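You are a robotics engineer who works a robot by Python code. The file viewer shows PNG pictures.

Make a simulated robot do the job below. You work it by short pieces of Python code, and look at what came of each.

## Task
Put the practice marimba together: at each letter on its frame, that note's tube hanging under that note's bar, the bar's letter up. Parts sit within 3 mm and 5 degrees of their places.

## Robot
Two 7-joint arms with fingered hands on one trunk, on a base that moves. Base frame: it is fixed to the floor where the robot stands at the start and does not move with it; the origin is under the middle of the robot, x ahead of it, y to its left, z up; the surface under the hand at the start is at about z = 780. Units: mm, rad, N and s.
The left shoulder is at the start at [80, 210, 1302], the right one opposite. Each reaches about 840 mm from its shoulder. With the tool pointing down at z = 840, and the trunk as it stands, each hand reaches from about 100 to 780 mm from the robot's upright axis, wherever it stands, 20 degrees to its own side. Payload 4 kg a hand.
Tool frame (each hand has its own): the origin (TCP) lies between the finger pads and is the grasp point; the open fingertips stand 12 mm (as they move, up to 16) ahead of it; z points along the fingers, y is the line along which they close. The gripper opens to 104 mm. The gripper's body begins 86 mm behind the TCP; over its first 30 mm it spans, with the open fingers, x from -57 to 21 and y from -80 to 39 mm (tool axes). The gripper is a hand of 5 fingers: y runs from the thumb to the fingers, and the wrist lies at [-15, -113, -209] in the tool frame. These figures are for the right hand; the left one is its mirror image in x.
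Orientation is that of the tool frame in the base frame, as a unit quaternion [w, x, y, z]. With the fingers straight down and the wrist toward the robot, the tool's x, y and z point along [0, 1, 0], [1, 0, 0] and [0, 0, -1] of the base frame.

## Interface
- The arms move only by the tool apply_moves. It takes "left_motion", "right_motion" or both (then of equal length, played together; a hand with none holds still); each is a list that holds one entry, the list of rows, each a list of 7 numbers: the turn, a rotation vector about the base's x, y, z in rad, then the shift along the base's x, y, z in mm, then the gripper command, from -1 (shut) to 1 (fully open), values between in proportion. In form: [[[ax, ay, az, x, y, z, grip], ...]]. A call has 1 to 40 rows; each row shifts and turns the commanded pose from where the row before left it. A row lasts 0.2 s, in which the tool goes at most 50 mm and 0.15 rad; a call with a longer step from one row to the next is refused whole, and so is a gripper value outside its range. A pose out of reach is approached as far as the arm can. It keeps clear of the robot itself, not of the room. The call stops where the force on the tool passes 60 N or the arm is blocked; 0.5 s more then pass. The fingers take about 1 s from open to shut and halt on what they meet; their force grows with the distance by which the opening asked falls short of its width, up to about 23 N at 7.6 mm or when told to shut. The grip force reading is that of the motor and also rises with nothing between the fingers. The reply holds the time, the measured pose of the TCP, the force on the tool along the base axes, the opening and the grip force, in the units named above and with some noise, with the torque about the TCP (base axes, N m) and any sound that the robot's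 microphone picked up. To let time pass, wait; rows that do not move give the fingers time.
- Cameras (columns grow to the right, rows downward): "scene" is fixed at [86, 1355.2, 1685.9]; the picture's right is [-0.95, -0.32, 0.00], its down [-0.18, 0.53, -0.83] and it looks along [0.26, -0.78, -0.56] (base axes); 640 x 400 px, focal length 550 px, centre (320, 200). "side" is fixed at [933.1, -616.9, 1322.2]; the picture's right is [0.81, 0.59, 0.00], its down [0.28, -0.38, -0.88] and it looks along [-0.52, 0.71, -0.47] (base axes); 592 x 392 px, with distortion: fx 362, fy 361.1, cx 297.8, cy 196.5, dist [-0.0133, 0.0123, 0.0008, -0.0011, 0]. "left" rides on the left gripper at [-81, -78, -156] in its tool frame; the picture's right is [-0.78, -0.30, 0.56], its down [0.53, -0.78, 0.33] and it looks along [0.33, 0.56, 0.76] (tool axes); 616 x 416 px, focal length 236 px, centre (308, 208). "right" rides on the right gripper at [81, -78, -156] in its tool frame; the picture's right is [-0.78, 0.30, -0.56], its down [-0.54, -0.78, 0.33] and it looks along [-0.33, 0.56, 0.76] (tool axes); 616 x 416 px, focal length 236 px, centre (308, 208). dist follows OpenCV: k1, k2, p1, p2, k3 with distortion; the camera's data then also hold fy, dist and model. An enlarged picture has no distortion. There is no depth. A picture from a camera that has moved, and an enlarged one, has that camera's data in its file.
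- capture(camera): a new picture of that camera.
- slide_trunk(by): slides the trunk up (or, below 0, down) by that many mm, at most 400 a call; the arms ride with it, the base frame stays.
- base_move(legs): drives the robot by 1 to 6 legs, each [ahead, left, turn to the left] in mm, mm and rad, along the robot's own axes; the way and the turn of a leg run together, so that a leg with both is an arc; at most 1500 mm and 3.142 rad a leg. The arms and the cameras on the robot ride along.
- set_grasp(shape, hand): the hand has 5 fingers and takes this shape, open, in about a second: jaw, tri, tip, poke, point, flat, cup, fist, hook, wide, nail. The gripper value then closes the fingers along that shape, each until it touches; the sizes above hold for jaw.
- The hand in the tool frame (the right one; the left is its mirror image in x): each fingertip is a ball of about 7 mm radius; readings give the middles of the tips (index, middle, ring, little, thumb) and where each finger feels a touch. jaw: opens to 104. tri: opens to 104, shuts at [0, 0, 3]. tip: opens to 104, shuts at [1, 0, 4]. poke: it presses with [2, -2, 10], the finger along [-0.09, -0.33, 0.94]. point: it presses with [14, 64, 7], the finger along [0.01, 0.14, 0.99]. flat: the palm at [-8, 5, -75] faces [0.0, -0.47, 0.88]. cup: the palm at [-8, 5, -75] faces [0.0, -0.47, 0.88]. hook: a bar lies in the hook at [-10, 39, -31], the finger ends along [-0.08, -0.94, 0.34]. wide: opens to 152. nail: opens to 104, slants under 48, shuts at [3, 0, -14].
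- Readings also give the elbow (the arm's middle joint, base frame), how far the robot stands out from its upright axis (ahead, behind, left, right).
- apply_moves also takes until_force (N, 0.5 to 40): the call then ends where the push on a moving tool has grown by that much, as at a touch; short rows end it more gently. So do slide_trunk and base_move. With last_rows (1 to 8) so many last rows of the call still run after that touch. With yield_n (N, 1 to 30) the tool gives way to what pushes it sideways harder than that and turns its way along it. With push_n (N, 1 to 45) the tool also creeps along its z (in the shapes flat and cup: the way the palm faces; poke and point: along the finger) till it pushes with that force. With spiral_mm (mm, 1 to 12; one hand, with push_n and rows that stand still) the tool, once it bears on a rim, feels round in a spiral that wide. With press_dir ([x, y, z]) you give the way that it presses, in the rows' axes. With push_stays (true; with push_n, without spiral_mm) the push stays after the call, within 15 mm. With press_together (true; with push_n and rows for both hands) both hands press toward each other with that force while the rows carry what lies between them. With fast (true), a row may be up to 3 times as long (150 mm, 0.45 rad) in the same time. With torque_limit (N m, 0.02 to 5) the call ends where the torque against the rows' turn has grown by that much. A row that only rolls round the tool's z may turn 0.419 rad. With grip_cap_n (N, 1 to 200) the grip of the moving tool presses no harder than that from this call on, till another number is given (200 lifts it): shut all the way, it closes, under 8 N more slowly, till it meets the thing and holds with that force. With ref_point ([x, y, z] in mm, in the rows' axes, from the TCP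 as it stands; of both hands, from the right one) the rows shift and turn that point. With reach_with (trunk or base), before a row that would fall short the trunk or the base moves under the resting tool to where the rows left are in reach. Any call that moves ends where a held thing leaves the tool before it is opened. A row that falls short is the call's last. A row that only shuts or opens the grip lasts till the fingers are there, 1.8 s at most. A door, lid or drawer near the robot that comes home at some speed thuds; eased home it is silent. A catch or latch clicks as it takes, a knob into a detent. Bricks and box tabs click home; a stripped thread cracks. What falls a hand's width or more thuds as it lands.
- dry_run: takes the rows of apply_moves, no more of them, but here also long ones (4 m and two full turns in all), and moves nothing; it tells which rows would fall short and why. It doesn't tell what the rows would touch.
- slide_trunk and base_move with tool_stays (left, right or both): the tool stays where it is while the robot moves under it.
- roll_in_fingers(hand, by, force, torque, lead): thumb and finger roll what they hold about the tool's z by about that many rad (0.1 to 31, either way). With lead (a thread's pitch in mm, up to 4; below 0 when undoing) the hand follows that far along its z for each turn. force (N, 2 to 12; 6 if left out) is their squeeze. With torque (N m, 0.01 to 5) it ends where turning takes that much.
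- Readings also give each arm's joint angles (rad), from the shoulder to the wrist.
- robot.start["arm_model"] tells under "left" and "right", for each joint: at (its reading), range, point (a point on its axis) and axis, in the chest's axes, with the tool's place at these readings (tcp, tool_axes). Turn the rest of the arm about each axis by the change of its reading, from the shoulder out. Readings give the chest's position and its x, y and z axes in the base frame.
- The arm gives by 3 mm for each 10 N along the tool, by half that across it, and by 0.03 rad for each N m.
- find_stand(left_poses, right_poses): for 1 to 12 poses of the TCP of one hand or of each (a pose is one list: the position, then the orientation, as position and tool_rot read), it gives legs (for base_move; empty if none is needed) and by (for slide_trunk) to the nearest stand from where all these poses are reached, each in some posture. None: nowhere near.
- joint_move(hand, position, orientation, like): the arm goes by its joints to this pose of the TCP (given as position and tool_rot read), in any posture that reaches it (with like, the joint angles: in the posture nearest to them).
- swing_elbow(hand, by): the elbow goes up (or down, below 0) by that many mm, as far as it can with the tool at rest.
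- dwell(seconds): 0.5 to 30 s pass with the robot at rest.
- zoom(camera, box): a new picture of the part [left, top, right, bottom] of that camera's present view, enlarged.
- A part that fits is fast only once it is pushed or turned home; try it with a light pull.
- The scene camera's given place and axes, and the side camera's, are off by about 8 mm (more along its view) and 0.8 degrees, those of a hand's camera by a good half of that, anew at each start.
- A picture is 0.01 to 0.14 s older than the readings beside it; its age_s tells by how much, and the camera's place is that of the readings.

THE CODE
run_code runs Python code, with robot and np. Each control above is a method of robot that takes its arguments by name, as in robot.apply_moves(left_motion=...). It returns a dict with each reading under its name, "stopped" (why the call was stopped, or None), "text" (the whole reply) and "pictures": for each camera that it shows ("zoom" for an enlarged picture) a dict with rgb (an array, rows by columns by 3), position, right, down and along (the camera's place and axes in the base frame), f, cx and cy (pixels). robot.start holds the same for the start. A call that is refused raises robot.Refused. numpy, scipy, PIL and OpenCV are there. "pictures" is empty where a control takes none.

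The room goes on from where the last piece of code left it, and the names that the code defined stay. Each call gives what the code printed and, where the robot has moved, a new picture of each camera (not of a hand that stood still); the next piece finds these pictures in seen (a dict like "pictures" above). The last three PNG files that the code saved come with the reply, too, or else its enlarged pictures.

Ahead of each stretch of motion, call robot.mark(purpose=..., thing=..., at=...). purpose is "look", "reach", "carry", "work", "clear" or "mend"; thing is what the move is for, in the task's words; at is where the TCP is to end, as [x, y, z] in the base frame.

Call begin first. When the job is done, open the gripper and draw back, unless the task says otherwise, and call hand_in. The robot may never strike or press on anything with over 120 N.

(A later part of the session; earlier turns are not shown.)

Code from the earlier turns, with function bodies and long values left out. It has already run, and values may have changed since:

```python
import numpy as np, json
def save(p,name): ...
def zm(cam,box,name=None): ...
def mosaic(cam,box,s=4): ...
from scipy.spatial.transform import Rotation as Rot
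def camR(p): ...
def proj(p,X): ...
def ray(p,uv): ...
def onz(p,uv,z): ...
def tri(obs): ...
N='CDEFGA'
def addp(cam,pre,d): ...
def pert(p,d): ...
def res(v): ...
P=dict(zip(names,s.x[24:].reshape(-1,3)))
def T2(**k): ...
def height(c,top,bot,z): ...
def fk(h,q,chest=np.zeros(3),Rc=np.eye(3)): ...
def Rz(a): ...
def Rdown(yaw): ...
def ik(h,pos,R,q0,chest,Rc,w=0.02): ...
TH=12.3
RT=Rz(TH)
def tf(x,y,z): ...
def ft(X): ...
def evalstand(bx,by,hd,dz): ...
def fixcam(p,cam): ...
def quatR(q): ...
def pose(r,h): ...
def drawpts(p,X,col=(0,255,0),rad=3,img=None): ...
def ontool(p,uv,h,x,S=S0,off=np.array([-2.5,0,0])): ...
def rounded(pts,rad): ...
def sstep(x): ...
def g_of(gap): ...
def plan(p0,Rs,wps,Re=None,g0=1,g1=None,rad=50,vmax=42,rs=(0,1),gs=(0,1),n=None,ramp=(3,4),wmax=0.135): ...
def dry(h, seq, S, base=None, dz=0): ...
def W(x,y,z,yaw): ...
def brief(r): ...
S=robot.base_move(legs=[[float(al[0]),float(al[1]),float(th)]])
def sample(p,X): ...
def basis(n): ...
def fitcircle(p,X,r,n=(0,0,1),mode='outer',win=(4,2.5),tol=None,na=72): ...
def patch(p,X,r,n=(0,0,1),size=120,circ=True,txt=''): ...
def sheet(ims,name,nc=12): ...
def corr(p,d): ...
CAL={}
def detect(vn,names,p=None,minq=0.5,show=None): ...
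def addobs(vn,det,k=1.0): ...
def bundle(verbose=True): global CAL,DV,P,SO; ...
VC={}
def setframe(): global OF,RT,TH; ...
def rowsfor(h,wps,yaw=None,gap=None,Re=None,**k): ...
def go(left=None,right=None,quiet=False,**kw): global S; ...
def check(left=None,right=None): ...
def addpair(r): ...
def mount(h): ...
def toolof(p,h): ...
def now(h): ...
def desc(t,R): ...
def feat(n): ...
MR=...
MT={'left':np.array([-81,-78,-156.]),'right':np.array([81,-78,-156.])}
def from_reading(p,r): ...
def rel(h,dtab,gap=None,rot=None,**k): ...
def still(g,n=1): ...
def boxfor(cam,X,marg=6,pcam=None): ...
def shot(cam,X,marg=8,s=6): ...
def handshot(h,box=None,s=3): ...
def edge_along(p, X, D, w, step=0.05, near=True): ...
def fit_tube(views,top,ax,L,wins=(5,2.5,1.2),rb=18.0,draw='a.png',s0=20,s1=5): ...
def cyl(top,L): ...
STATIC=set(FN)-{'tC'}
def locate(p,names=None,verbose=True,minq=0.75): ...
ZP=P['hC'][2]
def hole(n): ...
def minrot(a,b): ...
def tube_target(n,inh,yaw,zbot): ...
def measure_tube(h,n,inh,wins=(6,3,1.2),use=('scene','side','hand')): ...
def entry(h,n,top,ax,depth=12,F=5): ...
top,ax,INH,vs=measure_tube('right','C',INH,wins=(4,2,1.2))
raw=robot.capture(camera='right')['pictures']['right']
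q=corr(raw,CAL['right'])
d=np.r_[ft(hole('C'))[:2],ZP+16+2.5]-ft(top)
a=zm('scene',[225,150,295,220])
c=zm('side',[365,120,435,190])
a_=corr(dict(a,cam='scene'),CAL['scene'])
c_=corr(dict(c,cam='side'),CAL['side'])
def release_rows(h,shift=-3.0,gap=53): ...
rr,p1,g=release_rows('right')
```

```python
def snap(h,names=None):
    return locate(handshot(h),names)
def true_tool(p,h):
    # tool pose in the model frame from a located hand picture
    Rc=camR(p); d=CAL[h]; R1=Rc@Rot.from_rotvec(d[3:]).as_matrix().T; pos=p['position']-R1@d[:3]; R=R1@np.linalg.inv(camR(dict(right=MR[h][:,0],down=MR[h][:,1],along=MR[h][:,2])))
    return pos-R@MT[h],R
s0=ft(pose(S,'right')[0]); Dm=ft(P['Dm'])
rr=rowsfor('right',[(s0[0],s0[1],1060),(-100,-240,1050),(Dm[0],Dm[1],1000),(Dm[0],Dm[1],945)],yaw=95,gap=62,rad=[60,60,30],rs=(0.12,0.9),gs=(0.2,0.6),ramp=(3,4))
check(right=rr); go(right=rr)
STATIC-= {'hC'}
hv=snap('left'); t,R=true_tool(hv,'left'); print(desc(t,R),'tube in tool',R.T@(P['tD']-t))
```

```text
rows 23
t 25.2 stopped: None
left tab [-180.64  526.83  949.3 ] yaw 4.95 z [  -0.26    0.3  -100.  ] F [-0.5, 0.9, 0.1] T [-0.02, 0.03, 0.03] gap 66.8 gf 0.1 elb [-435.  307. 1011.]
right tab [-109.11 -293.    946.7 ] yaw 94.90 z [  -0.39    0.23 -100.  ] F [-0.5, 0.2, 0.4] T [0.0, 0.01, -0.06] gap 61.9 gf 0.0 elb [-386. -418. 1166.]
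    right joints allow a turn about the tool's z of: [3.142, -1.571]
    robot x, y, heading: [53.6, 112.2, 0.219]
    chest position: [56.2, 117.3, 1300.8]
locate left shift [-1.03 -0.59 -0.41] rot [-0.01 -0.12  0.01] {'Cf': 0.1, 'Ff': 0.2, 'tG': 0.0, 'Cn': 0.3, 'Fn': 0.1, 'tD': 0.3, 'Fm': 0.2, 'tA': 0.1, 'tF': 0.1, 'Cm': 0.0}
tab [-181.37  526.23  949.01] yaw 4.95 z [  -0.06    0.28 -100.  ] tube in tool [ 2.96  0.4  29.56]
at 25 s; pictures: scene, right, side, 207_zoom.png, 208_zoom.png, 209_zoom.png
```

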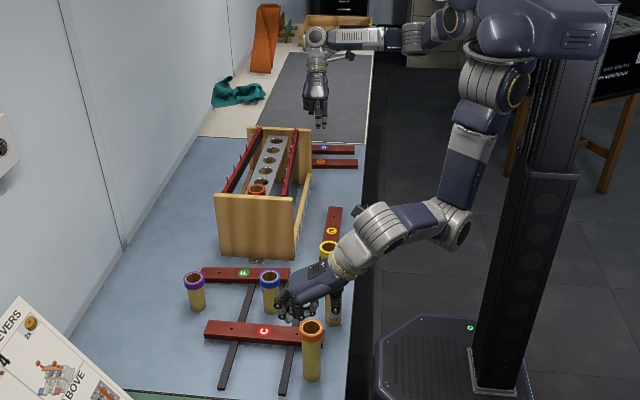

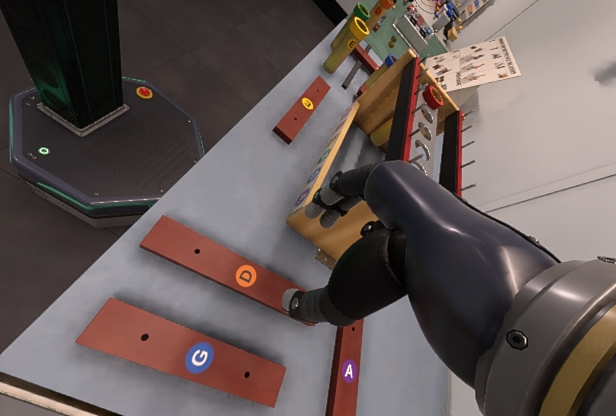

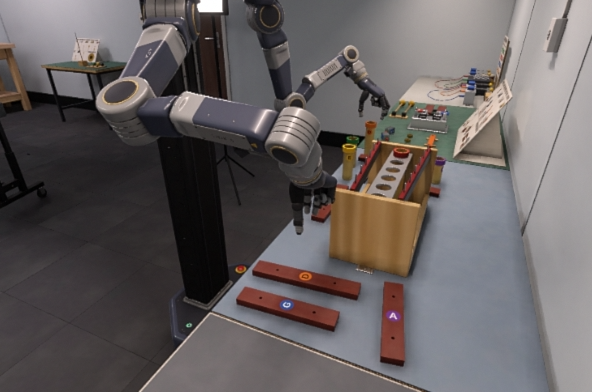

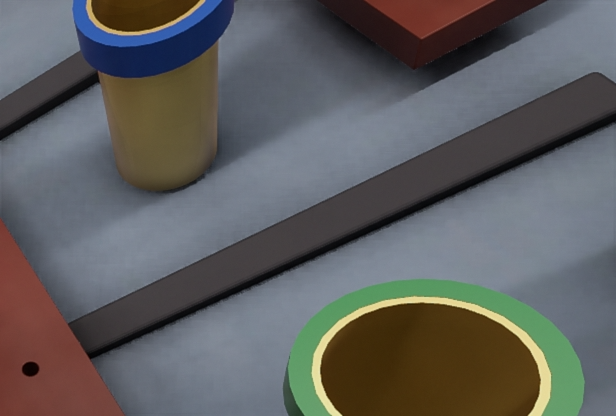

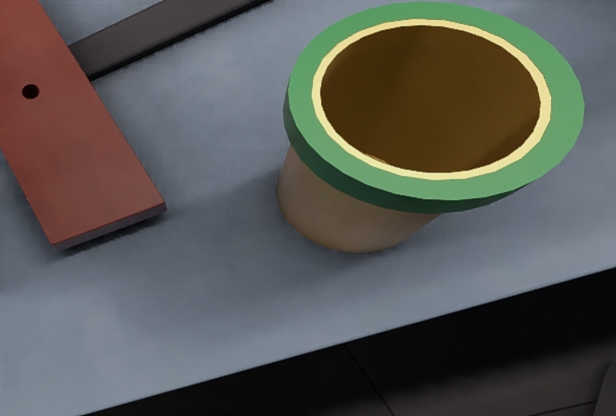

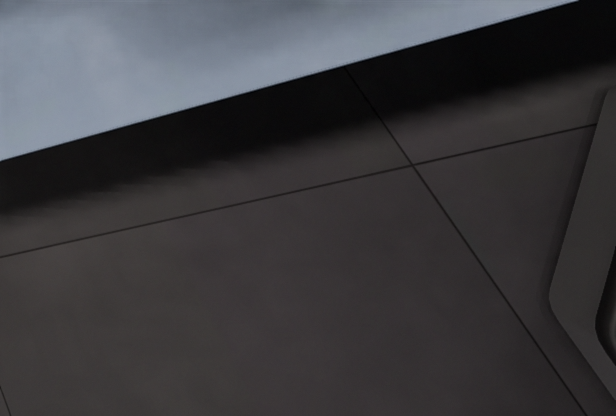

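```python
q=VC['right1']
for nm,uv,z in [('plate C end',(97,199),ZP),('plate A end',(882,611),ZP),('near rail inner',(350,610),971),('near rail outer',(350,663),971),('felt in',(350,615),971),('felt out',(350,658),971),('far rail end C',(174,96),971),('far rail end C out',(195,80),971),('far A in',(918,573),971),('far A out',(924,556),971)]:
    print(nm,ft(onz(q,uv,z)))
def capsule(a,b,r,n=5): return [(np.array(a)+(np.array(b)-a)*t,r) for t in np.linspace(0,1,n)]
def hand_spheres(h,dy=0.):
    s=[]
    for tip,dip,pip,mcp in [((8.8,33,4.1),(9,39,-12),(10,42,-36),(12,22,-75)),((-9,33.3,4.3),(-9,45,-8),(-10,55,-36),(-10,24,-76))]:
        tip,dip,pip,mcp=[np.array(v,float)+[0,dy*k,0] for v,k in zip((tip,dip,pip,mcp),(1,.9,.6,0))]
        s+=capsule(tip,dip,7.3)+capsule(dip,pip,7.8)+capsule(pip,mcp,9)
        for c,r in[(dip,7),(pip,8.3)]: s+=[(c+[4,0,0],r),(c-[4,0,0],r)]
    s+=capsule((0,-34.5-dy,3.1),(0,-39-dy*.8,-18),8.7)+capsule((0,-39-dy*.8,-18),(0,-36,-60),9.5)
    s+=[(np.array(c,float),r) for c,r in[((-30,15,-35),9.5),((-27,-3,-40),8),((-46,15,-46),9)]]
    C=np.array([c for c,r in s]);Rr=np.array([r for c,r in s])
    if h=='left': C[:,0]*=-1
    return C,Rr
HY={k:ft(P['h'+k])[1] for k in N}; HS=dict(zip(N,np.array([69.8,66.7,63.6,60.55,57.4,54.3])*0.998))
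def clearance(h,pos,yaw,tubes=(),dy=0.):
    C,Rr=hand_spheres(h,dy); X=C@Rdown(yaw).T+pos; out={}
    half=HS['A']+(X[:,1]-HY['A'])/(HY['C']-HY['A'])*(HS['C']-HS['A'])
    out['rail']=(np.hypot(np.maximum(np.abs(np.abs(X[:,0])-half)-6.5,0),np.maximum(X[:,2]-971,0))-Rr).min()
    out['end']=(np.hypot(np.maximum(173.5-np.abs(X[:,1]),0),np.maximum(X[:,2]-968.5,0))-Rr).min()
    out['pin']=min((np.hypot(np.hypot(X[:,0]-s*HS[k],X[:,1]-HY[k]),np.maximum(X[:,2]-990,0))-Rr-2).min() for k in N for s in(1,-1))
    if tubes: out['tube']=min((np.hypot(np.maximum(np.hypot(X[:,0],X[:,1]-HY[k])-22,0),np.maximum(X[:,2]-ZP-16,0))-Rr).min() for k in tubes)
    return {k:round(float(v),1) for k,v in out.items()}
for i,k in enumerate(N[1:]):
    for up in [2.5,7]:
        print(k,up,[(y,min(clearance('left',np.array([0,HY[k],ZP+16-5+up]),y,N[:i+1]).values())) for y in [-20,-25,-30,-35,-40,-45,-50]])
print(clearance('left',np.array([0,HY['A'],ZP+16-5+10]),-30,'G'))
```

```text
plate C end [ 29.6  170.84 946.63]
plate A end [  29.91 -170.17  946.63]
near rail inner [-56.14  24.69 971.  ]
near rail outer [-69.36  15.28 971.  ]
felt in [-57.4   23.79 971.  ]
felt out [-68.13  16.15 971.  ]
far rail end C [ 66.25 170.51 971.  ]
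far rail end C out [ 75.59 171.2  971.  ]
far A in [  47.29 -169.76  971.  ]
far A out [  56.54 -170.07  971.  ]
D 2.5 [(-20, 2.8), (-25, 5.3), (-30, 6.3), (-35, 7.5), (-40, 9.1), (-45, 9.0), (-50, 5.9)]
D 7 [(-20, 5.4), (-25, 6.5), (-30, 7.1), (-35, 8.0), (-40, 9.3), (-45, 9.1), (-50, 6.2)]
E 2.5 [(-20, 0.6), (-25, 2.4), (-30, 3.3), (-35, 4.6), (-40, 6.1), (-45, 7.7), (-50, 5.9)]
E 7 [(-20, 3.2), (-25, 3.4), (-30, 4.0), (-35, 4.9), (-40, 6.2), (-45, 7.8), (-50, 6.2)]
F 2.5 [(-20, -1.1), (-25, -0.3), (-30, 0.5), (-35, 1.7), (-40, 3.0), (-45, 4.6), (-50, 5.9)]
F 7 [(-20, 0.2), (-25, 0.4), (-30, 1.0), (-35, 1.9), (-40, 3.1), (-45, 4.7), (-50, 6.1)]
G 2.5 [(-20, -3.1), (-25, -2.9), (-30, -2.3), (-35, -1.4), (-40, -0.1), (-45, 1.5), (-50, 3.5)]
G 7 [(-20, -2.8), (-25, -2.6), (-30, -2.0), (-35, -1.1), (-40, 0.1), (-45, 1.7), (-50, 3.6)]
A 2.5 [(-20, -6.2), (-25, -6.0), (-30, -5.4), (-35, -4.5), (-40, -4.4), (-45, -6.3), (-50, -7.3)]
A 7 [(-20, -5.3), (-25, -5.1), (-30, -4.7), (-35, -4.0), (-40, -3.4), (-45, -5.2), (-50, -6.7)]
{'rail': -2.1, 'end': 1.4, 'pin': 5.2, 'tube': 18.2}
at 25 s; pictures: none, as the robot has not moved
```

```python
def grip_tube(h,n,want=(0.3,-3.0,-4.0),lag=0.5):
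    hv=snap(h); t,R=true_tool(hv,h); 
    f=fitcircle(hv,P['t'+n],16.4,mode='inner',win=(4,1.5)); print('tube moved',RT.T@(f['X']-P['t'+n]),'in tool',R.T@(f['X']-t))
    d=RT.T@(f['X']-R@np.array(want)-t); d[2]+=lag; print('d',d)
    robot.mark(purpose='reach',thing='tube '+n,at=(t+RT@d).round().tolist())
    go(**{h:np.vstack([rel(h,d,vmax=14,ramp=(1,2)),still(-1)])},grip_cap_n=14)
    print(S[h+'_fingertips']); STATIC.discard('t'+n)
    t,R=pose(S,h); return (R.T@(f['X']-t),R.T@np.array([0,0,-1.]))
INH=grip_tube('left','D')
top,ax,INH,vs=measure_tube('left','D',INH)
```

```text
locate left shift [-1.03 -0.59 -0.41] rot [-0.01 -0.12  0.01] {'Cf': 0.0, 'Ff': 0.2, 'tG': 0.0, 'Cn': 0.2, 'Fn': 0.1, 'tD': 0.3, 'Fm': 0.2, 'tA': 0.1, 'tF': 0.1, 'Cm': 0.1}
tube moved [0.03 0.04 0.  ] in tool [ 2.99  0.43 29.56]
d [  3.17   3.07 -33.06]
rows 5
t 28.1 stopped: None
left tab [-179.08  529.26  915.7 ] yaw 4.95 z [  -0.26    0.3  -100.  ] F [0.0, -0.8, -0.4] T [0.0, -0.02, 0.02] gap 36.5 gf 14.3 elb [-442.  298. 1009.]
right tab [-109.47 -291.38  944.5 ] yaw 94.90 z [  -0.39    0.23 -100.  ] F [-0.6, -0.3, 0.0] T [-0.02, -0.03, -0.01] gap 61.9 gf 0.1 elb [-386. -418. 1166.]
    left_touch: [[-7.2, 18.5, 4.2], [7.9, 19.0, 3.4], -, -, [1.2, -23.6, 3.0]]
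    left joints allow a turn about the tool's z of: [2.793, -3.84]
    robot x, y, heading: [53.6, 112.2, 0.219]
    chest position: [56.2, 117.5, 1300.7]
[[-9.6, 23.3, 4.5], [9.0, 22.7, 2.8], [25.7, -7.0, -58.6], [35.7, -7.5, -64.9], [-0.4, -28.1, 2.4]]
locate left shift [-0.1  -0.97  0.84] rot [-0.02 -0.11  0.  ] {'Cf': 0.1, 'Ff': 0.2, 'tG': 0.1, 'Cn': 0.1, 'Fn': 0.0, 'Fm': 0.1, 'tA': 0.1, 'tF': 0.1, 'Cm': 0.0}
tube fit: r 17.89 inliers [103, 85, 94] circles [('scene', np.float64(0.14)), ('side', np.float64(0.03)), ('left', np.float64(0.31))]
top [-180.31  529.64  919.49] bottom [-180.63  529.18  780.89] axis [  -0.23   -0.33 -100.  ] hole [  0.    83.78 946.63] in tool [ 0.5  -1.21 -3.79] [ -0.63  -0.02 100.  ]
at 28 s; pictures: scene, left, side, a.png
```

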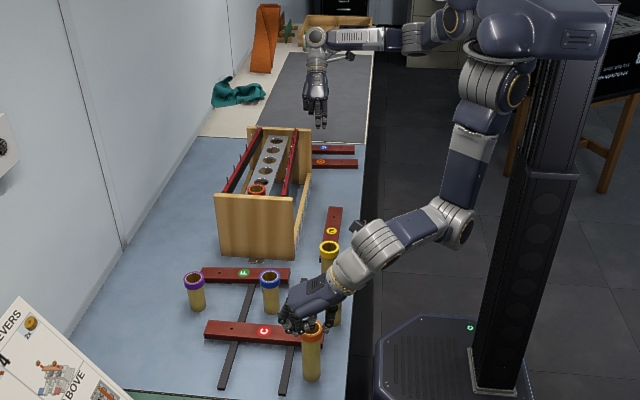

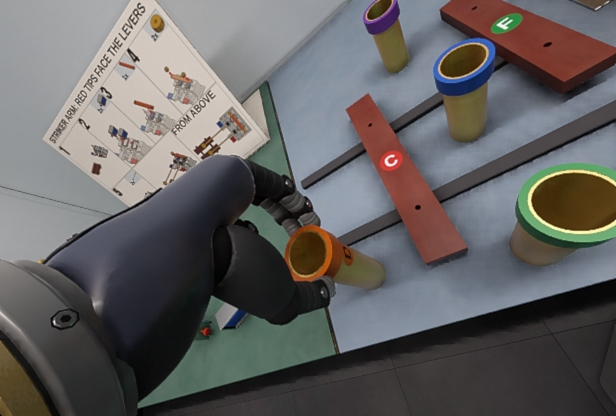

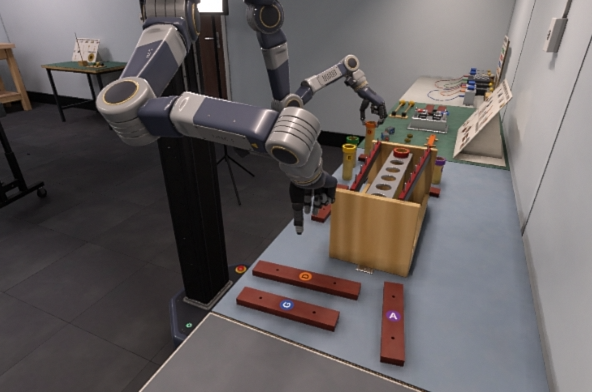

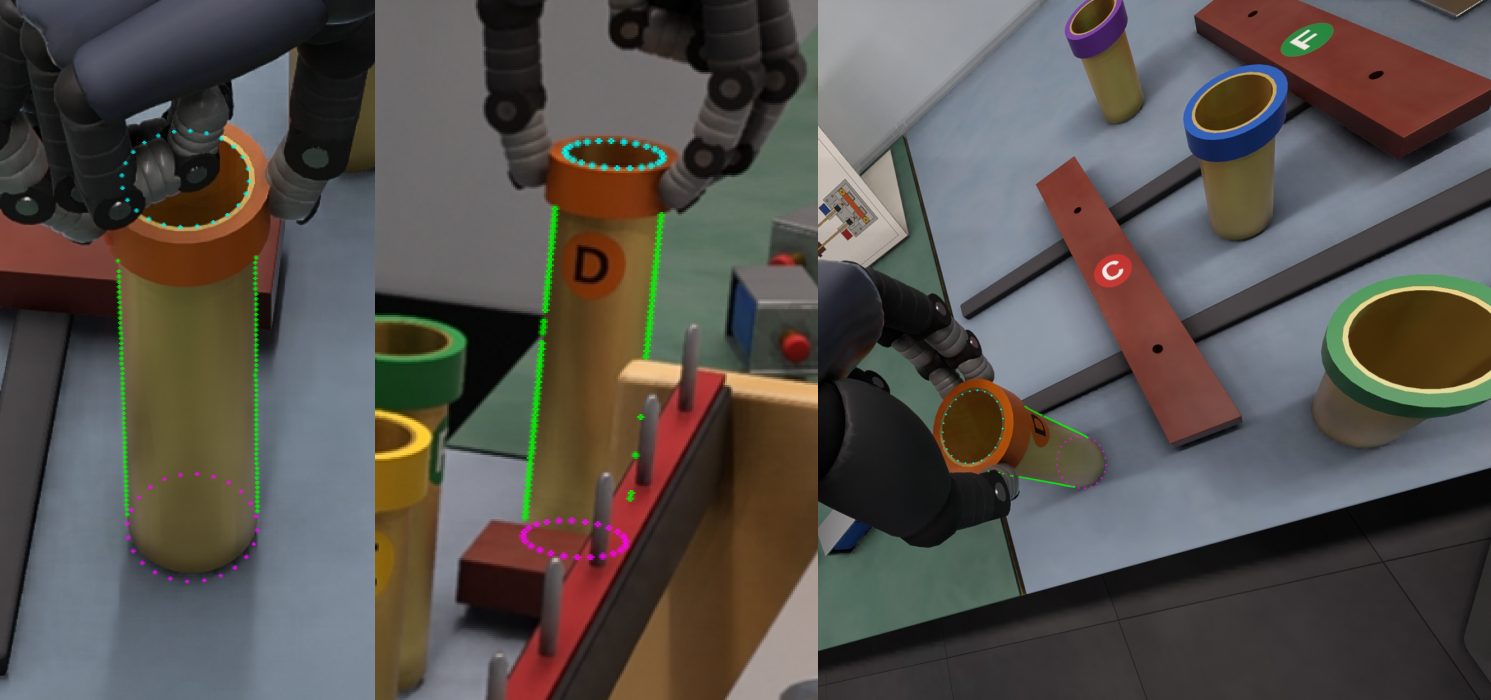

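```python
def carry_tube(h,n,inh,yaw,via,rad,bias=(0,0,0)):
    pe,Re=tube_target(n,inh,yaw,ZP+13); e=ft(pe)+bias; s0=ft(pose(S,h)[0])
    rows=rowsfor(h,[(s0[0],s0[1],via[0])]+list(via[1:-1])+[(e[0],e[1],via[-1]),e],Re=Re,rad=rad,rs=(0.1,0.85),vmax=42,ramp=(3,5))
    check(**{h:rows}); robot.mark(purpose='carry',thing='tube '+n,at=[round(pe[0]),round(pe[1]),960]); print('target',e)
    go(**{h:rows})
carry_tube('left','D',INH,-40,[1040,(-60,240,1155),1160],[70,70,50])
top,ax,INH,vs=measure_tube('left','D',INH)
```

```text
target [   0.62   82.64 1094.44]
rows 20
t 33.1 stopped: None
left tab [   0.95   84.65 1096.3 ] yaw -39.63 z [   0.25    0.51 -100.  ] F [0.3, -0.1, -1.1] T [0.03, 0.02, -0.02] gap 33.3 gf 14.1 elb [-265.  307. 1114.]
right tab [-109.17 -291.86  944.4 ] yaw 94.90 z [  -0.37    0.43 -100.  ] F [-0.2, 0.3, 0.5] T [0.05, 0.02, 0.0] gap 61.9 gf 0.1 elb [-390. -416. 1163.]
    left_touch: [[-6.5, 17.1, 3.9], [6.9, 18.3, 3.7], -, -, [-0.1, -22.4, 3.4]]
    left joints allow a turn about the tool's z of: [1.745, -1.396]
    robot x, y, heading: [53.6, 112.2, 0.219]
    chest position: [57.7, 116.8, 1301.5]
locate left shift [-1.77 -1.51 -0.28] rot [ 0.06 -0.11 -0.03] {'Dm': 0.2, 'E1': 0.2, 'Ff': 0.1, 'Gf': 0.1, 'hA': 0.1, 'E0': 0.3, 'hG': 0.2, 'Fm': 0.5, 'hE': 0.2, 'A1': 0.3, 'hF': 0.2, 'Em': 0.3}
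tube fit: r 17.88 inliers [93, 105, 90] circles [('scene', np.float64(0.04)), ('left', np.float64(0.05))]
top [  -0.33   85.28 1099.23] bottom [ -1.95  84.92 960.64] axis [ -1.17  -0.26 -99.99] hole [  0.    83.78 946.63] in tool [-0.31 -1.39 -2.93] [-1.5  -0.61 99.99]
at 33 s; pictures: scene, left, side, a.png
```

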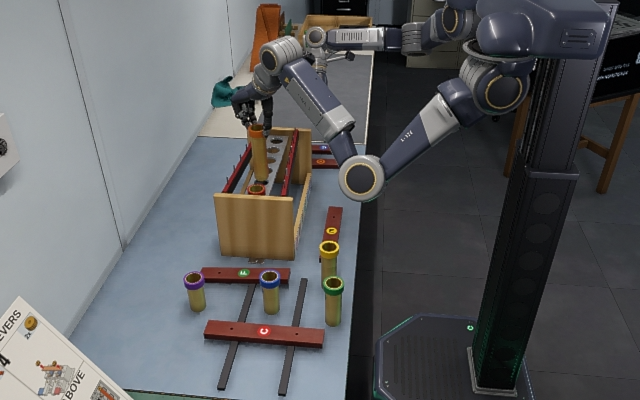

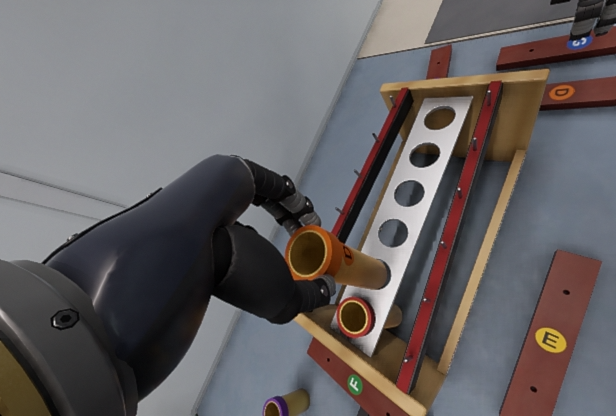

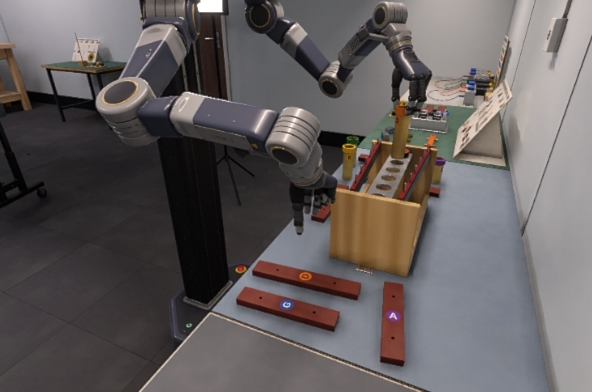

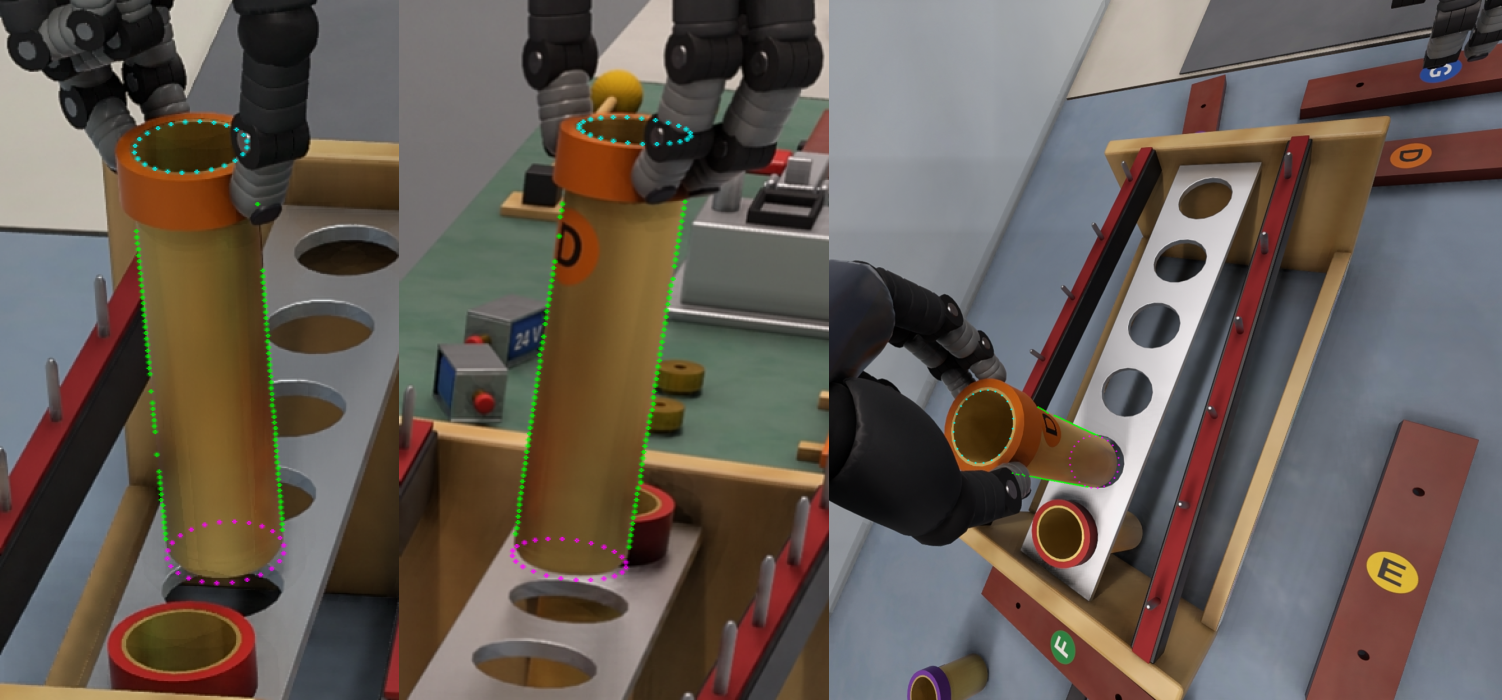

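```python
def insert(h,n,top,ax,up=2.5,bias=(0,0)):
    b=np.r_[RT[:2,:2]@np.array(bias,float),0]
    cmd,got=entry(h,n,top-b,ax); print(cmd,got)
    if S['stopped'] or np.linalg.norm(S[h+'_force'])>5: print('HALT'); return False
    hv=snap(h); t,R=true_tool(hv,h)
    f=fitcircle(hv,t+R@TT,16.4,mode='inner',win=(3,1.5)); print('top now',ft(f['X']))
    d=np.r_[ft(hole(n))[:2],ZP+16+up]-ft(f['X']); print(d)
    go(**{h:rel(h,d,vmax=24,ramp=(2,4))}); return True
t,R=true_tool(vs[2],'left'); TT=R.T@(top-t); print(TT)
STATIC-={'hD'}
insert('left','D',top,ax,bias=(0.1,0.7))
a=zm('scene',[225,140,295,210]); c=zm('side',[365,120,435,190])
```

```text
[ 1.71 -1.14 -2.98]
rows 6
t 34.8 stopped: None
left tab [   2.04   83.59 1069.9 ] yaw -39.63 z [   0.25    0.51 -100.  ] F [0.3, -0.7, -1.1] T [-0.03, -0.04, -0.01] gap 33.3 gf 14.2 elb [-275.  309. 1098.]
right tab [-109.17 -291.86  944.4 ] yaw 94.90 z [  -0.37    0.43 -100.  ] F [0.8, 0.3, -0.1] T [0.03, 0.03, -0.02] gap 61.9 gf 0.2 elb [-390. -416. 1163.]
    left_touch: [[-7.4, 18.0, 4.3], [7.7, 19.7, 4.0], -, -, [0.3, -23.0, 2.7]]
    left joints allow a turn about the tool's z of: [1.745, -2.618]
    robot x, y, heading: [53.6, 112.2, 0.219]
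    chest position: [57.7, 116.9, 1301.5]
[  1.91  -0.47 -26.01] [  1.1   -1.06 -26.4 ]
locate left shift [-1.43 -0.5  -0.63] rot [ 0.04 -0.09 -0.03] {'Dm': 0.2, 'E1': 0.1, 'Ff': 0.3, 'Gf': 0.2, 'hA': 0.1, 'E0': 0.4, 'hG': 0.1, 'Gm': 0.2, 'Fm': 0.3, 'hE': 0.3, 'A1': 0.3, 'hF': 0.2, 'Em': 0.3}
top now [   1.1    85.16 1072.44]
[  -1.1    -1.38 -107.31]
rows 8
t 36.8 stopped: None
left tab [  0.9   83.02 959.2 ] yaw -39.78 z [   0.5     0.38 -100.  ] F [-0.8, -2.5, 1.0] T [-0.04, 0.04, -0.02] gap 33.3 gf 14.0 elb [-323.  303. 1056.]
right tab [-109.55 -292.19  944.4 ] yaw 94.90 z [  -0.37    0.43 -100.  ] F [0.0, 0.1, -0.3] T [0.05, 0.03, 0.02] gap 61.9 gf 0.0 elb [-385. -417. 1163.]
    left_touch: [[-7.6, 18.2, 3.9], [6.4, 19.3, 4.0], -, -, [0.1, -22.9, 4.0]]
    left joints allow a turn about the tool's z of: [1.571, -2.618]
    robot x, y, heading: [53.6, 112.2, 0.219]
    chest position: [56.7, 115.9, 1303.1]
at 37 s; pictures: scene, left, side, 271_zoom.png, 273_zoom.png, 274_zoom.png
```

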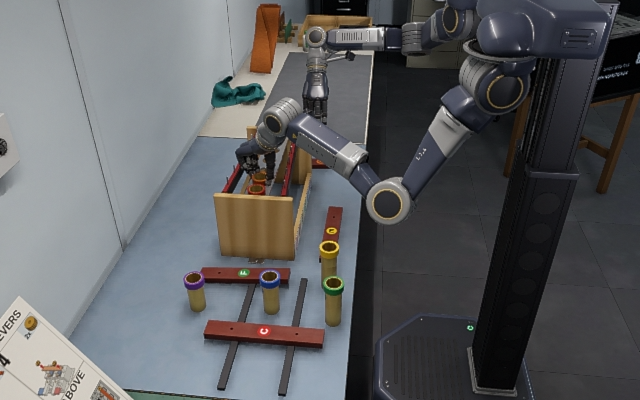

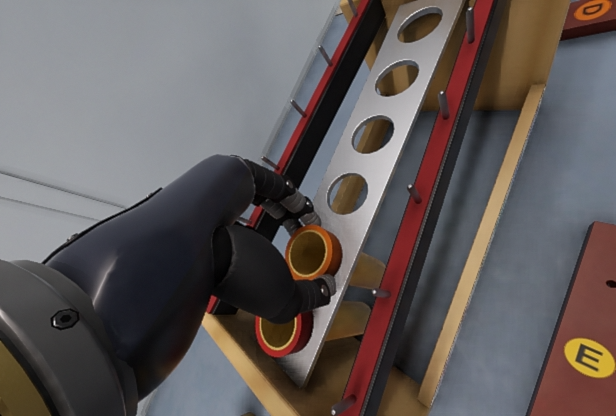

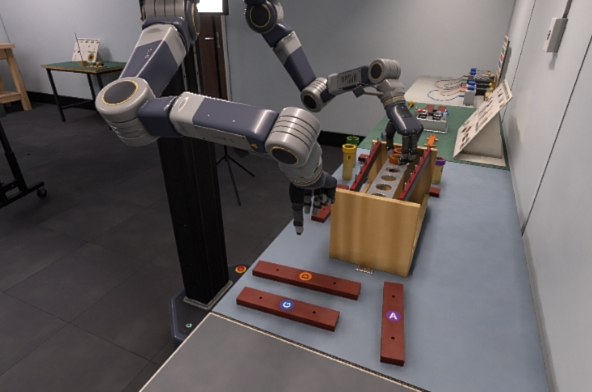

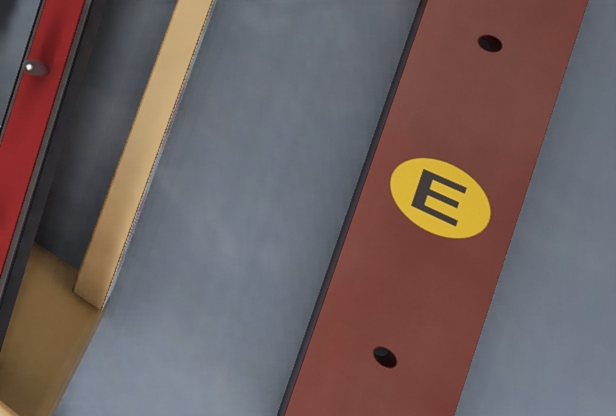

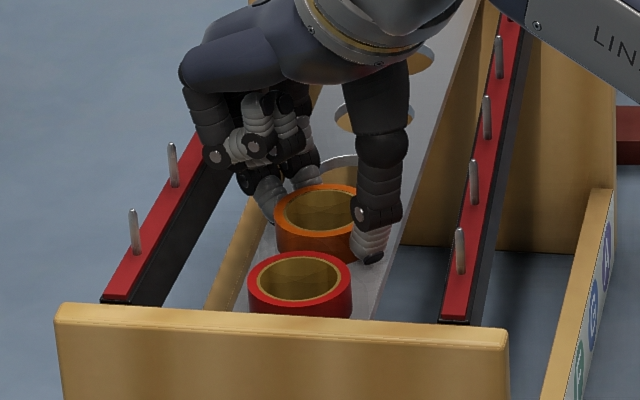

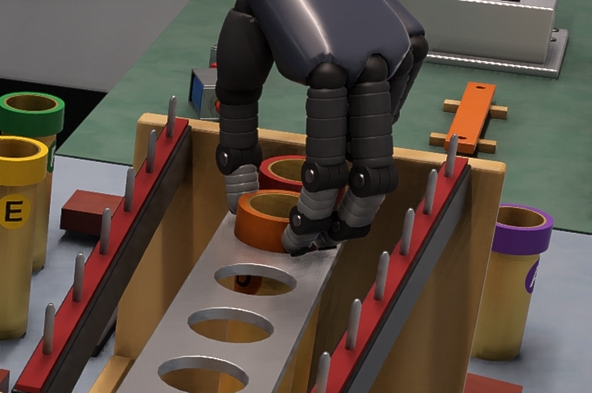

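```python
def release(h,thing,shift=-1.5,gap=53):
    rows,p1,g=release_rows(h,shift,gap)
    robot.mark(purpose='clear',thing=thing,at=p1.round().tolist()); go(**{h:rows})
def reach_tube(h,n,yaw,via,rad,hz=28):
    s0=ft(pose(S,h)[0]); T=ft(P['t'+n]+Rdown(TH+yaw)@np.array([0,2.,0]))
    rows=rowsfor(h,[(s0[0],s0[1],via[0])]+list(via[1:-1])+[(T[0],T[1],via[-1]),(T[0],T[1],T[2]+hz)],yaw=yaw,gap=66,rad=rad,rs=(0.2,0.85),gs=(0.25,0.7),ramp=(3,4))
    check(**{h:rows}); robot.mark(purpose='reach',thing='tube '+n,at=P['t'+n].round().tolist()); go(**{h:rows})
release('left','tube D')
reach_tube('left','E',-30,[1050,1030],[50,70])
```

```text
rows 3
t 38.5 stopped: None
left tab [  1.11  85.84 959.4 ] yaw -39.53 z [   0.37    0.76 -100.  ] F [0.4, -0.8, -0.4] T [0.0, 0.01, -0.01] gap 52.3 gf 0.1 elb [-326.  302. 1057.]
right tab [-109.26 -291.84  944.4 ] yaw 94.90 z [  -0.37    0.43 -100.  ] F [0.1, 0.0, 0.4] T [-0.01, 0.02, 0.0] gap 61.9 gf 0.1 elb [-386. -415. 1164.]
    left joints allow a turn about the tool's z of: [1.571, -2.618]
    robot x, y, heading: [53.6, 112.2, 0.219]
    chest position: [57.5, 117.0, 1302.4]
rows 14
t 41.7 stopped: None
left tab [-188.32  268.61  933.3 ] yaw -30.44 z [   0.34   -0.29 -100.  ] F [-1.0, -0.1, 0.1] T [-0.04, 0.0, 0.01] gap 66.8 gf 0.2 elb [-523.  227. 1006.]
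right tab [-109.34 -291.72  944.5 ] yaw 94.90 z [  -0.37    0.43 -100.  ] F [-0.2, -0.3, -0.2] T [-0.02, 0.03, 0.03] gap 61.9 gf 0.0 elb [-387. -417. 1164.]
    left joints allow a turn about the tool's z of: [3.491, -1.745]
    robot x, y, heading: [53.6, 112.2, 0.219]
    chest position: [55.7, 116.6, 1302.1]
at 42 s; pictures: scene, left, side
```

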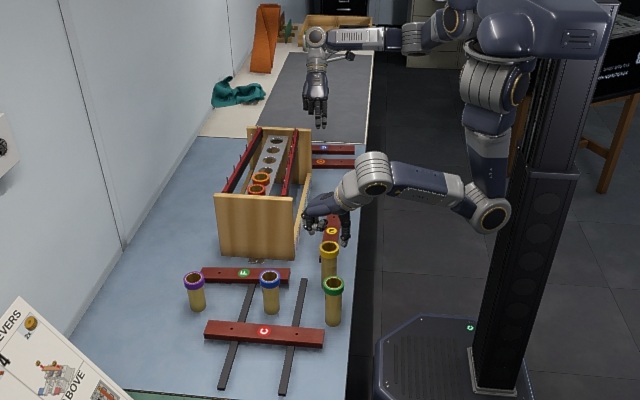

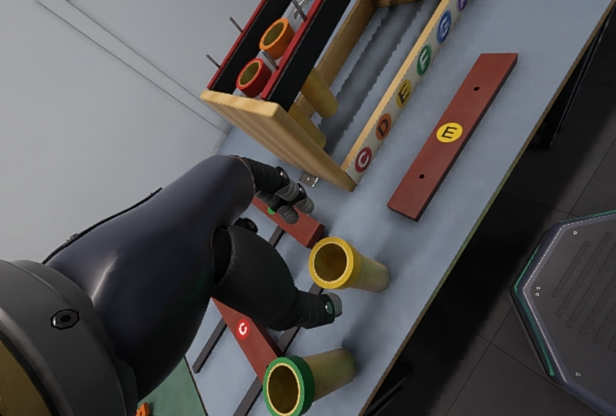

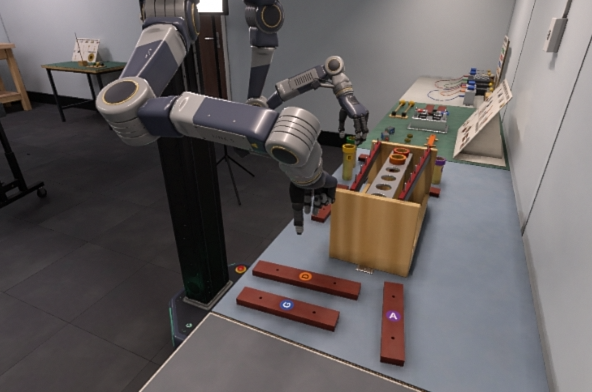

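```python
INH=grip_tube('left','E',want=(0.3,-3.0,-3.5))
top,ax,INH,vs=measure_tube('left','E',INH)
```

```text
locate left shift [-0.29 -1.    0.67] rot [ 0.01 -0.05 -0.06] {'E1': 0.1, 'E0': 0.4, 'tE': 0.2, 'tF': 0.1, 'Cm': 0.2, 'Em': 0.3}
tube moved [-0.01  0.02  0.  ] in tool [ 1.29 -3.02 30.71]
d [  0.63   0.77 -33.71]
rows 5
t 44.5 stopped: None
left tab [-187.65  267.95  900.7 ] yaw -30.44 z [   0.34   -0.29 -100.  ] F [-0.5, -0.4, 1.0] T [0.01, 0.0, -0.02] gap 35.5 gf 13.6 elb [-532.  213. 1006.]
right tab [-109.24 -291.74  944.5 ] yaw 94.90 z [  -0.37    0.43 -100.  ] F [0.1, 0.6, -0.1] T [0.01, -0.02, 0.01] gap 61.9 gf 0.1 elb [-387. -417. 1164.]
    left_touch: [[-7.0, 15.7, 4.5], [6.6, 16.6, 4.2], -, -, [1.6, -24.5, 2.3]]
    left joints allow a turn about the tool's z of: [3.491, -2.269]
    robot x, y, heading: [53.6, 112.2, 0.219]
    chest position: [55.8, 116.6, 1302.1]
[[-8.7, 20.9, 3.8], [8.9, 22.4, 3.8], [24.9, -7.1, -55.5], [36.9, -7.9, -61.7], [-0.2, -31.3, 2.9]]
locate left shift [-0.73 -0.32  0.55] rot [ 0.04  0.01 -0.05] {'E1': 0.3, 'E0': 0.3, 'Cm': 0.1, 'Em': 0.3}
tube fit: r 17.94 inliers [77, 76, 80] circles [('scene', np.float64(0.15)), ('left', np.float64(0.19))]
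top [-190.62  270.43  903.47] bottom [-190.99  270.43  780.97] axis [  -0.3   -0.  -100. ] hole [ -0.    27.92 946.63] in tool [ 0.63 -3.8  -2.79] [ -0.08  -0.7  100.  ]
at 44 s; pictures: scene, left, side, a.png
```

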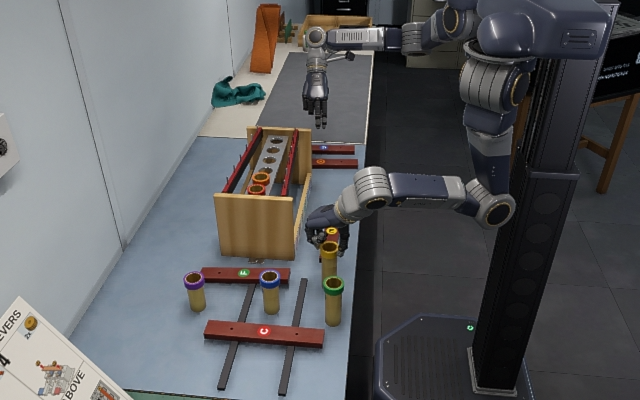

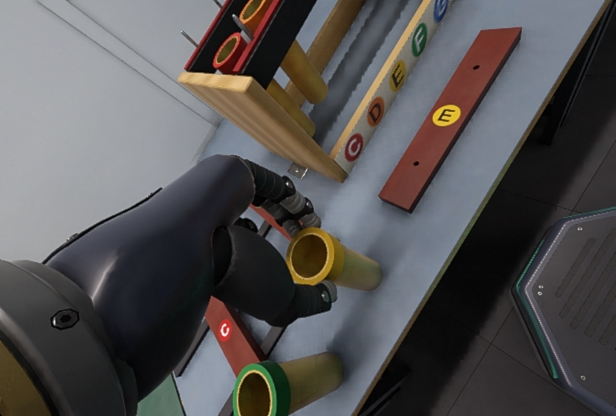

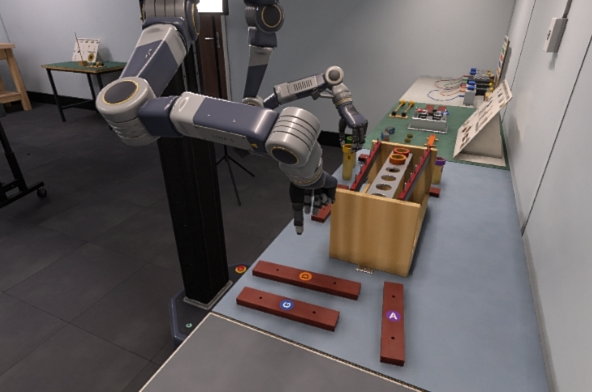

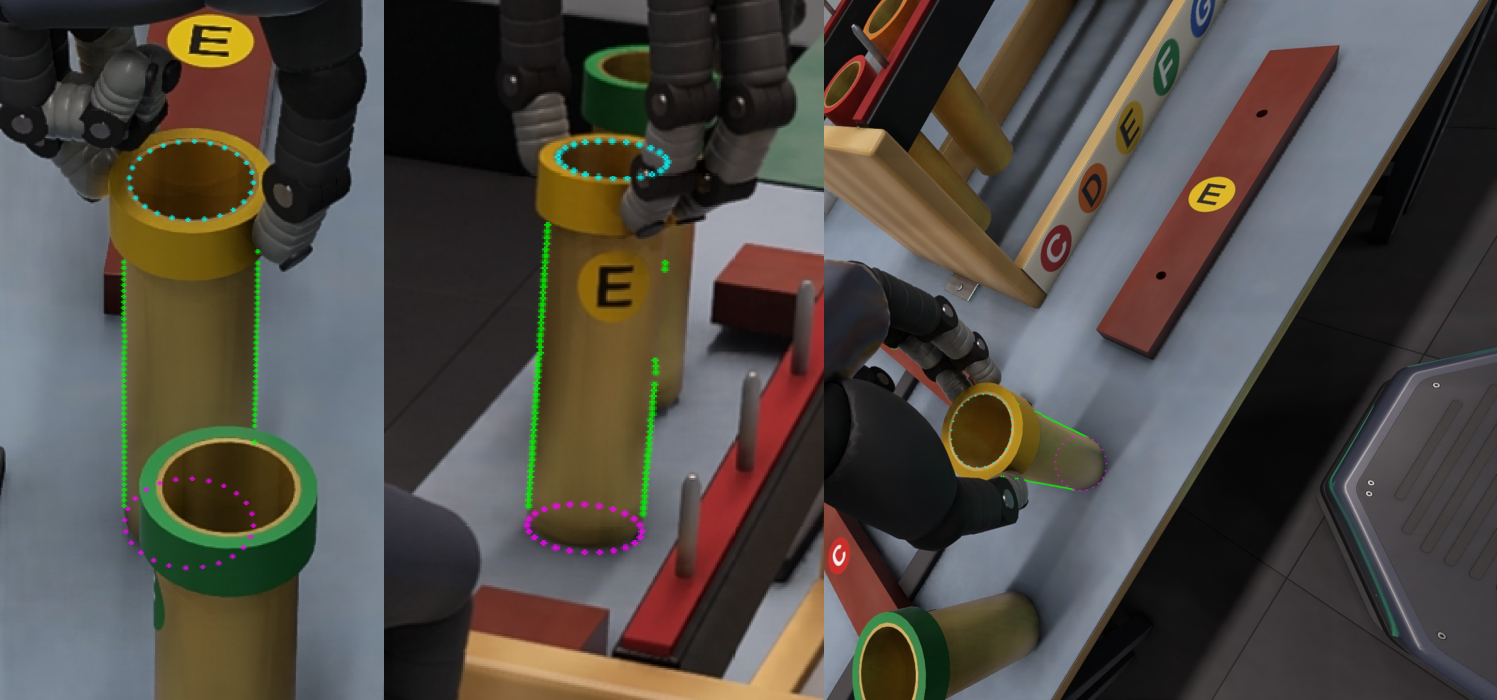

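```python
carry_tube('left','E',INH,-45,[1050,(-145,190,1142),1145],[70,60,50],bias=(1.2,-0.3,0))
top,ax,INH,vs=measure_tube('left','E',INH)
```

```text
target [   3.46   24.48 1079.37]
rows 17
t 48.2 stopped: None
left tab [   1.52   23.28 1078.  ] yaw -44.97 z [   0.28   -0.96 -100.  ] F [0.2, 0.3, -1.1] T [-0.02, 0.0, 0.03] gap 33.2 gf 14.4 elb [-243.  318. 1146.]
right tab [-109.19 -291.96  944.3 ] yaw 94.90 z [  -0.37    0.43 -100.  ] F [0.1, 0.5, 0.7] T [0.02, 0.0, -0.03] gap 61.9 gf 0.1 elb [-388. -417. 1164.]
    left_touch: [[-7.8, 16.0, 4.7], [7.3, 16.5, 3.3], -, -, [-0.7, -25.9, 2.9]]
    left joints allow a turn about the tool's z of: [1.396, -2.443]
    robot x, y, heading: [53.6, 112.2, 0.219]
    chest position: [58.2, 116.9, 1301.9]
locate left shift [-0.87 -0.46  0.5 ] rot [ 0.07  0.09 -0.01] {'Dm': 0.1, 'E1': 0.2, 'Gf': 0.4, 'hA': 0.1, 'hG': 0.1, 'Dn': 0.2, 'Gn': 0.4, 'A1': 0.2, 'hF': 0.1, 'Em': 0.1}
tube fit: r 17.90 inliers [88, 91, 78] circles [('scene', np.float64(0.19)), ('left', np.float64(0.2))]
top [  -0.9    25.75 1081.17] bottom [ -3.33  24.16 958.71] axis [ -1.98  -1.3  -99.97] hole [ -0.    27.92 946.63] in tool [ 0.02 -3.43 -3.2 ] [-1.84 -1.36 99.97]
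at 48 s; pictures: scene, left, side, a.png
```

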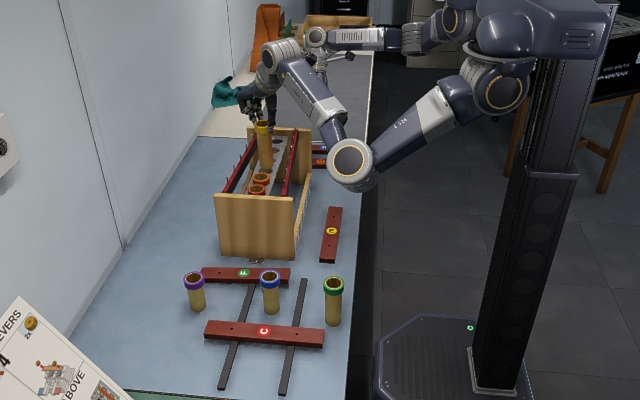

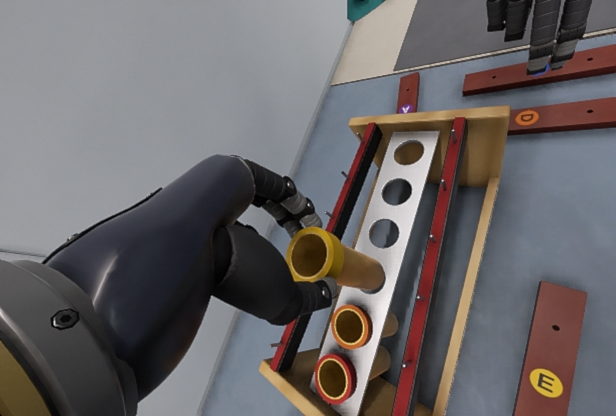

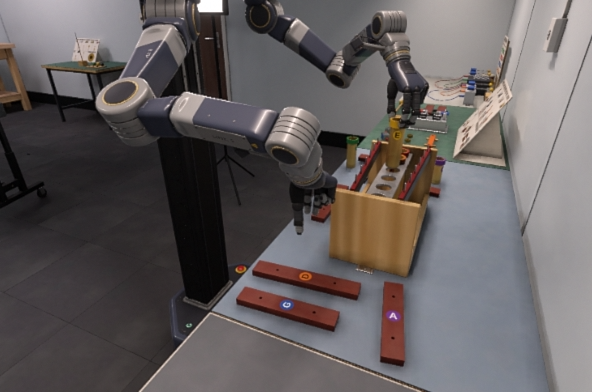

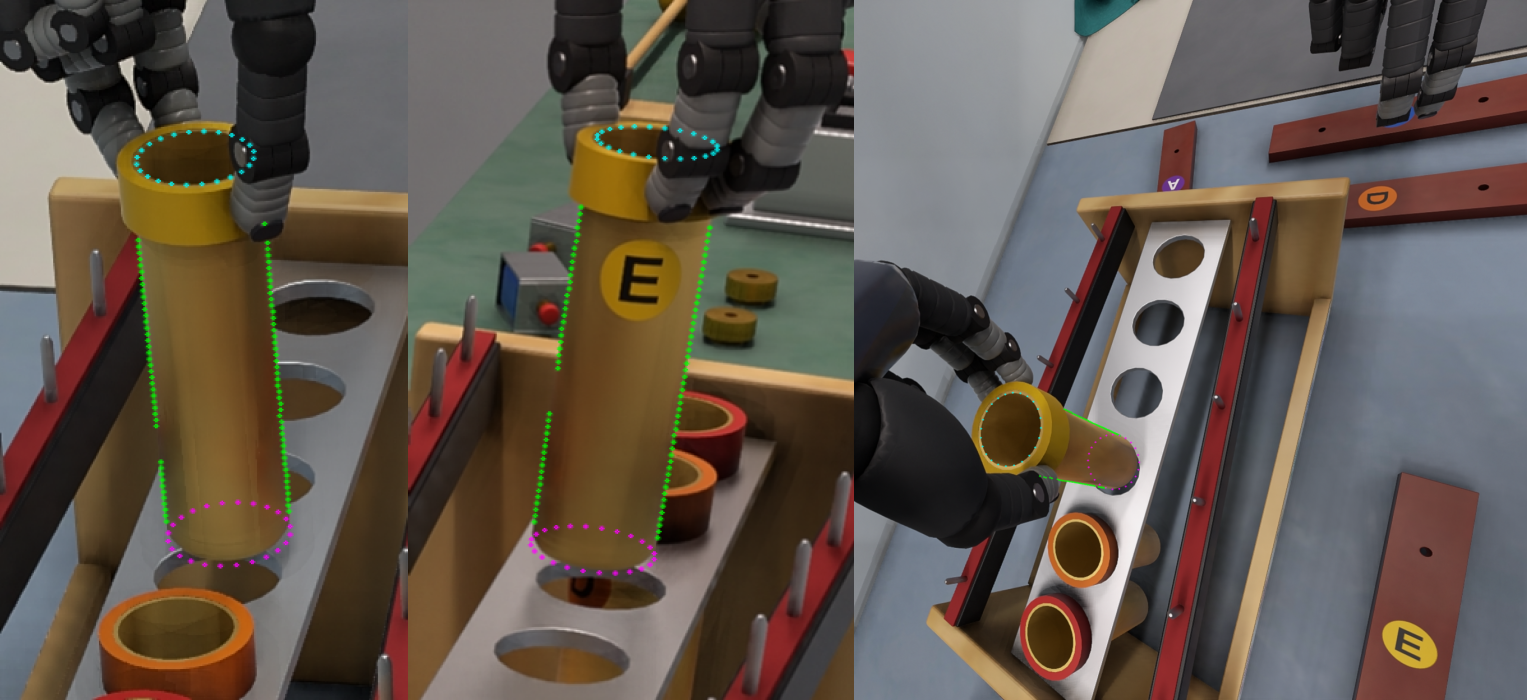

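```python
t,R=true_tool(vs[2],'left'); TT=R.T@(top-t); print(TT)
STATIC-={'hE'}
ok=insert('left','E',top,ax,up=3.5,bias=(-0.5,-0.3))
a=zm('scene',[225,140,295,210]); c=zm('side',[365,120,435,190]); b=zm('left',[230,150,390,340])
```

```text
[ 1.01 -2.87 -2.86]
rows 6
t 50.0 stopped: stopped in row 6 (left hand): the force on the tool changed by as much as was asked; the commanded pose now lies on the row's line, as far along as the tool got
left tab [   5.95   28.04 1061.7 ] yaw -44.97 z [   0.28   -0.96 -100.  ] F [0.7, -0.3, 0.0] T [-0.02, 0.02, 0.01] gap 32.4 gf 13.9 elb [-251.  319. 1133.]
right tab [-109.13 -292.17  944.6 ] yaw 94.90 z [  -0.37    0.43 -100.  ] F [-0.4, -0.6, -0.3] T [-0.01, -0.01, -0.01] gap 61.9 gf 0.0 elb [-388. -417. 1164.]
    left_touch: [[-7.9, 16.4, 4.8], [6.6, 16.9, 4.2], -, -, [-0.1, -25.1, 3.1]]
    left joints allow a turn about the tool's z of: [1.396, -2.443]
    robot x, y, heading: [53.6, 112.2, 0.219]
    chest position: [59.0, 117.9, 1301.4]
    stopped in row 6 (left hand): the force on the tool changed by as much as was asked; the commanded pose now lies on the row's line, as far along as the tool got
[  2.59   3.3  -24.07] [  4.43   4.76 -16.3 ]
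HALT
at 50 s; pictures: scene, left, side, 329_zoom.png, 330_zoom.png, 331_zoom.png
```

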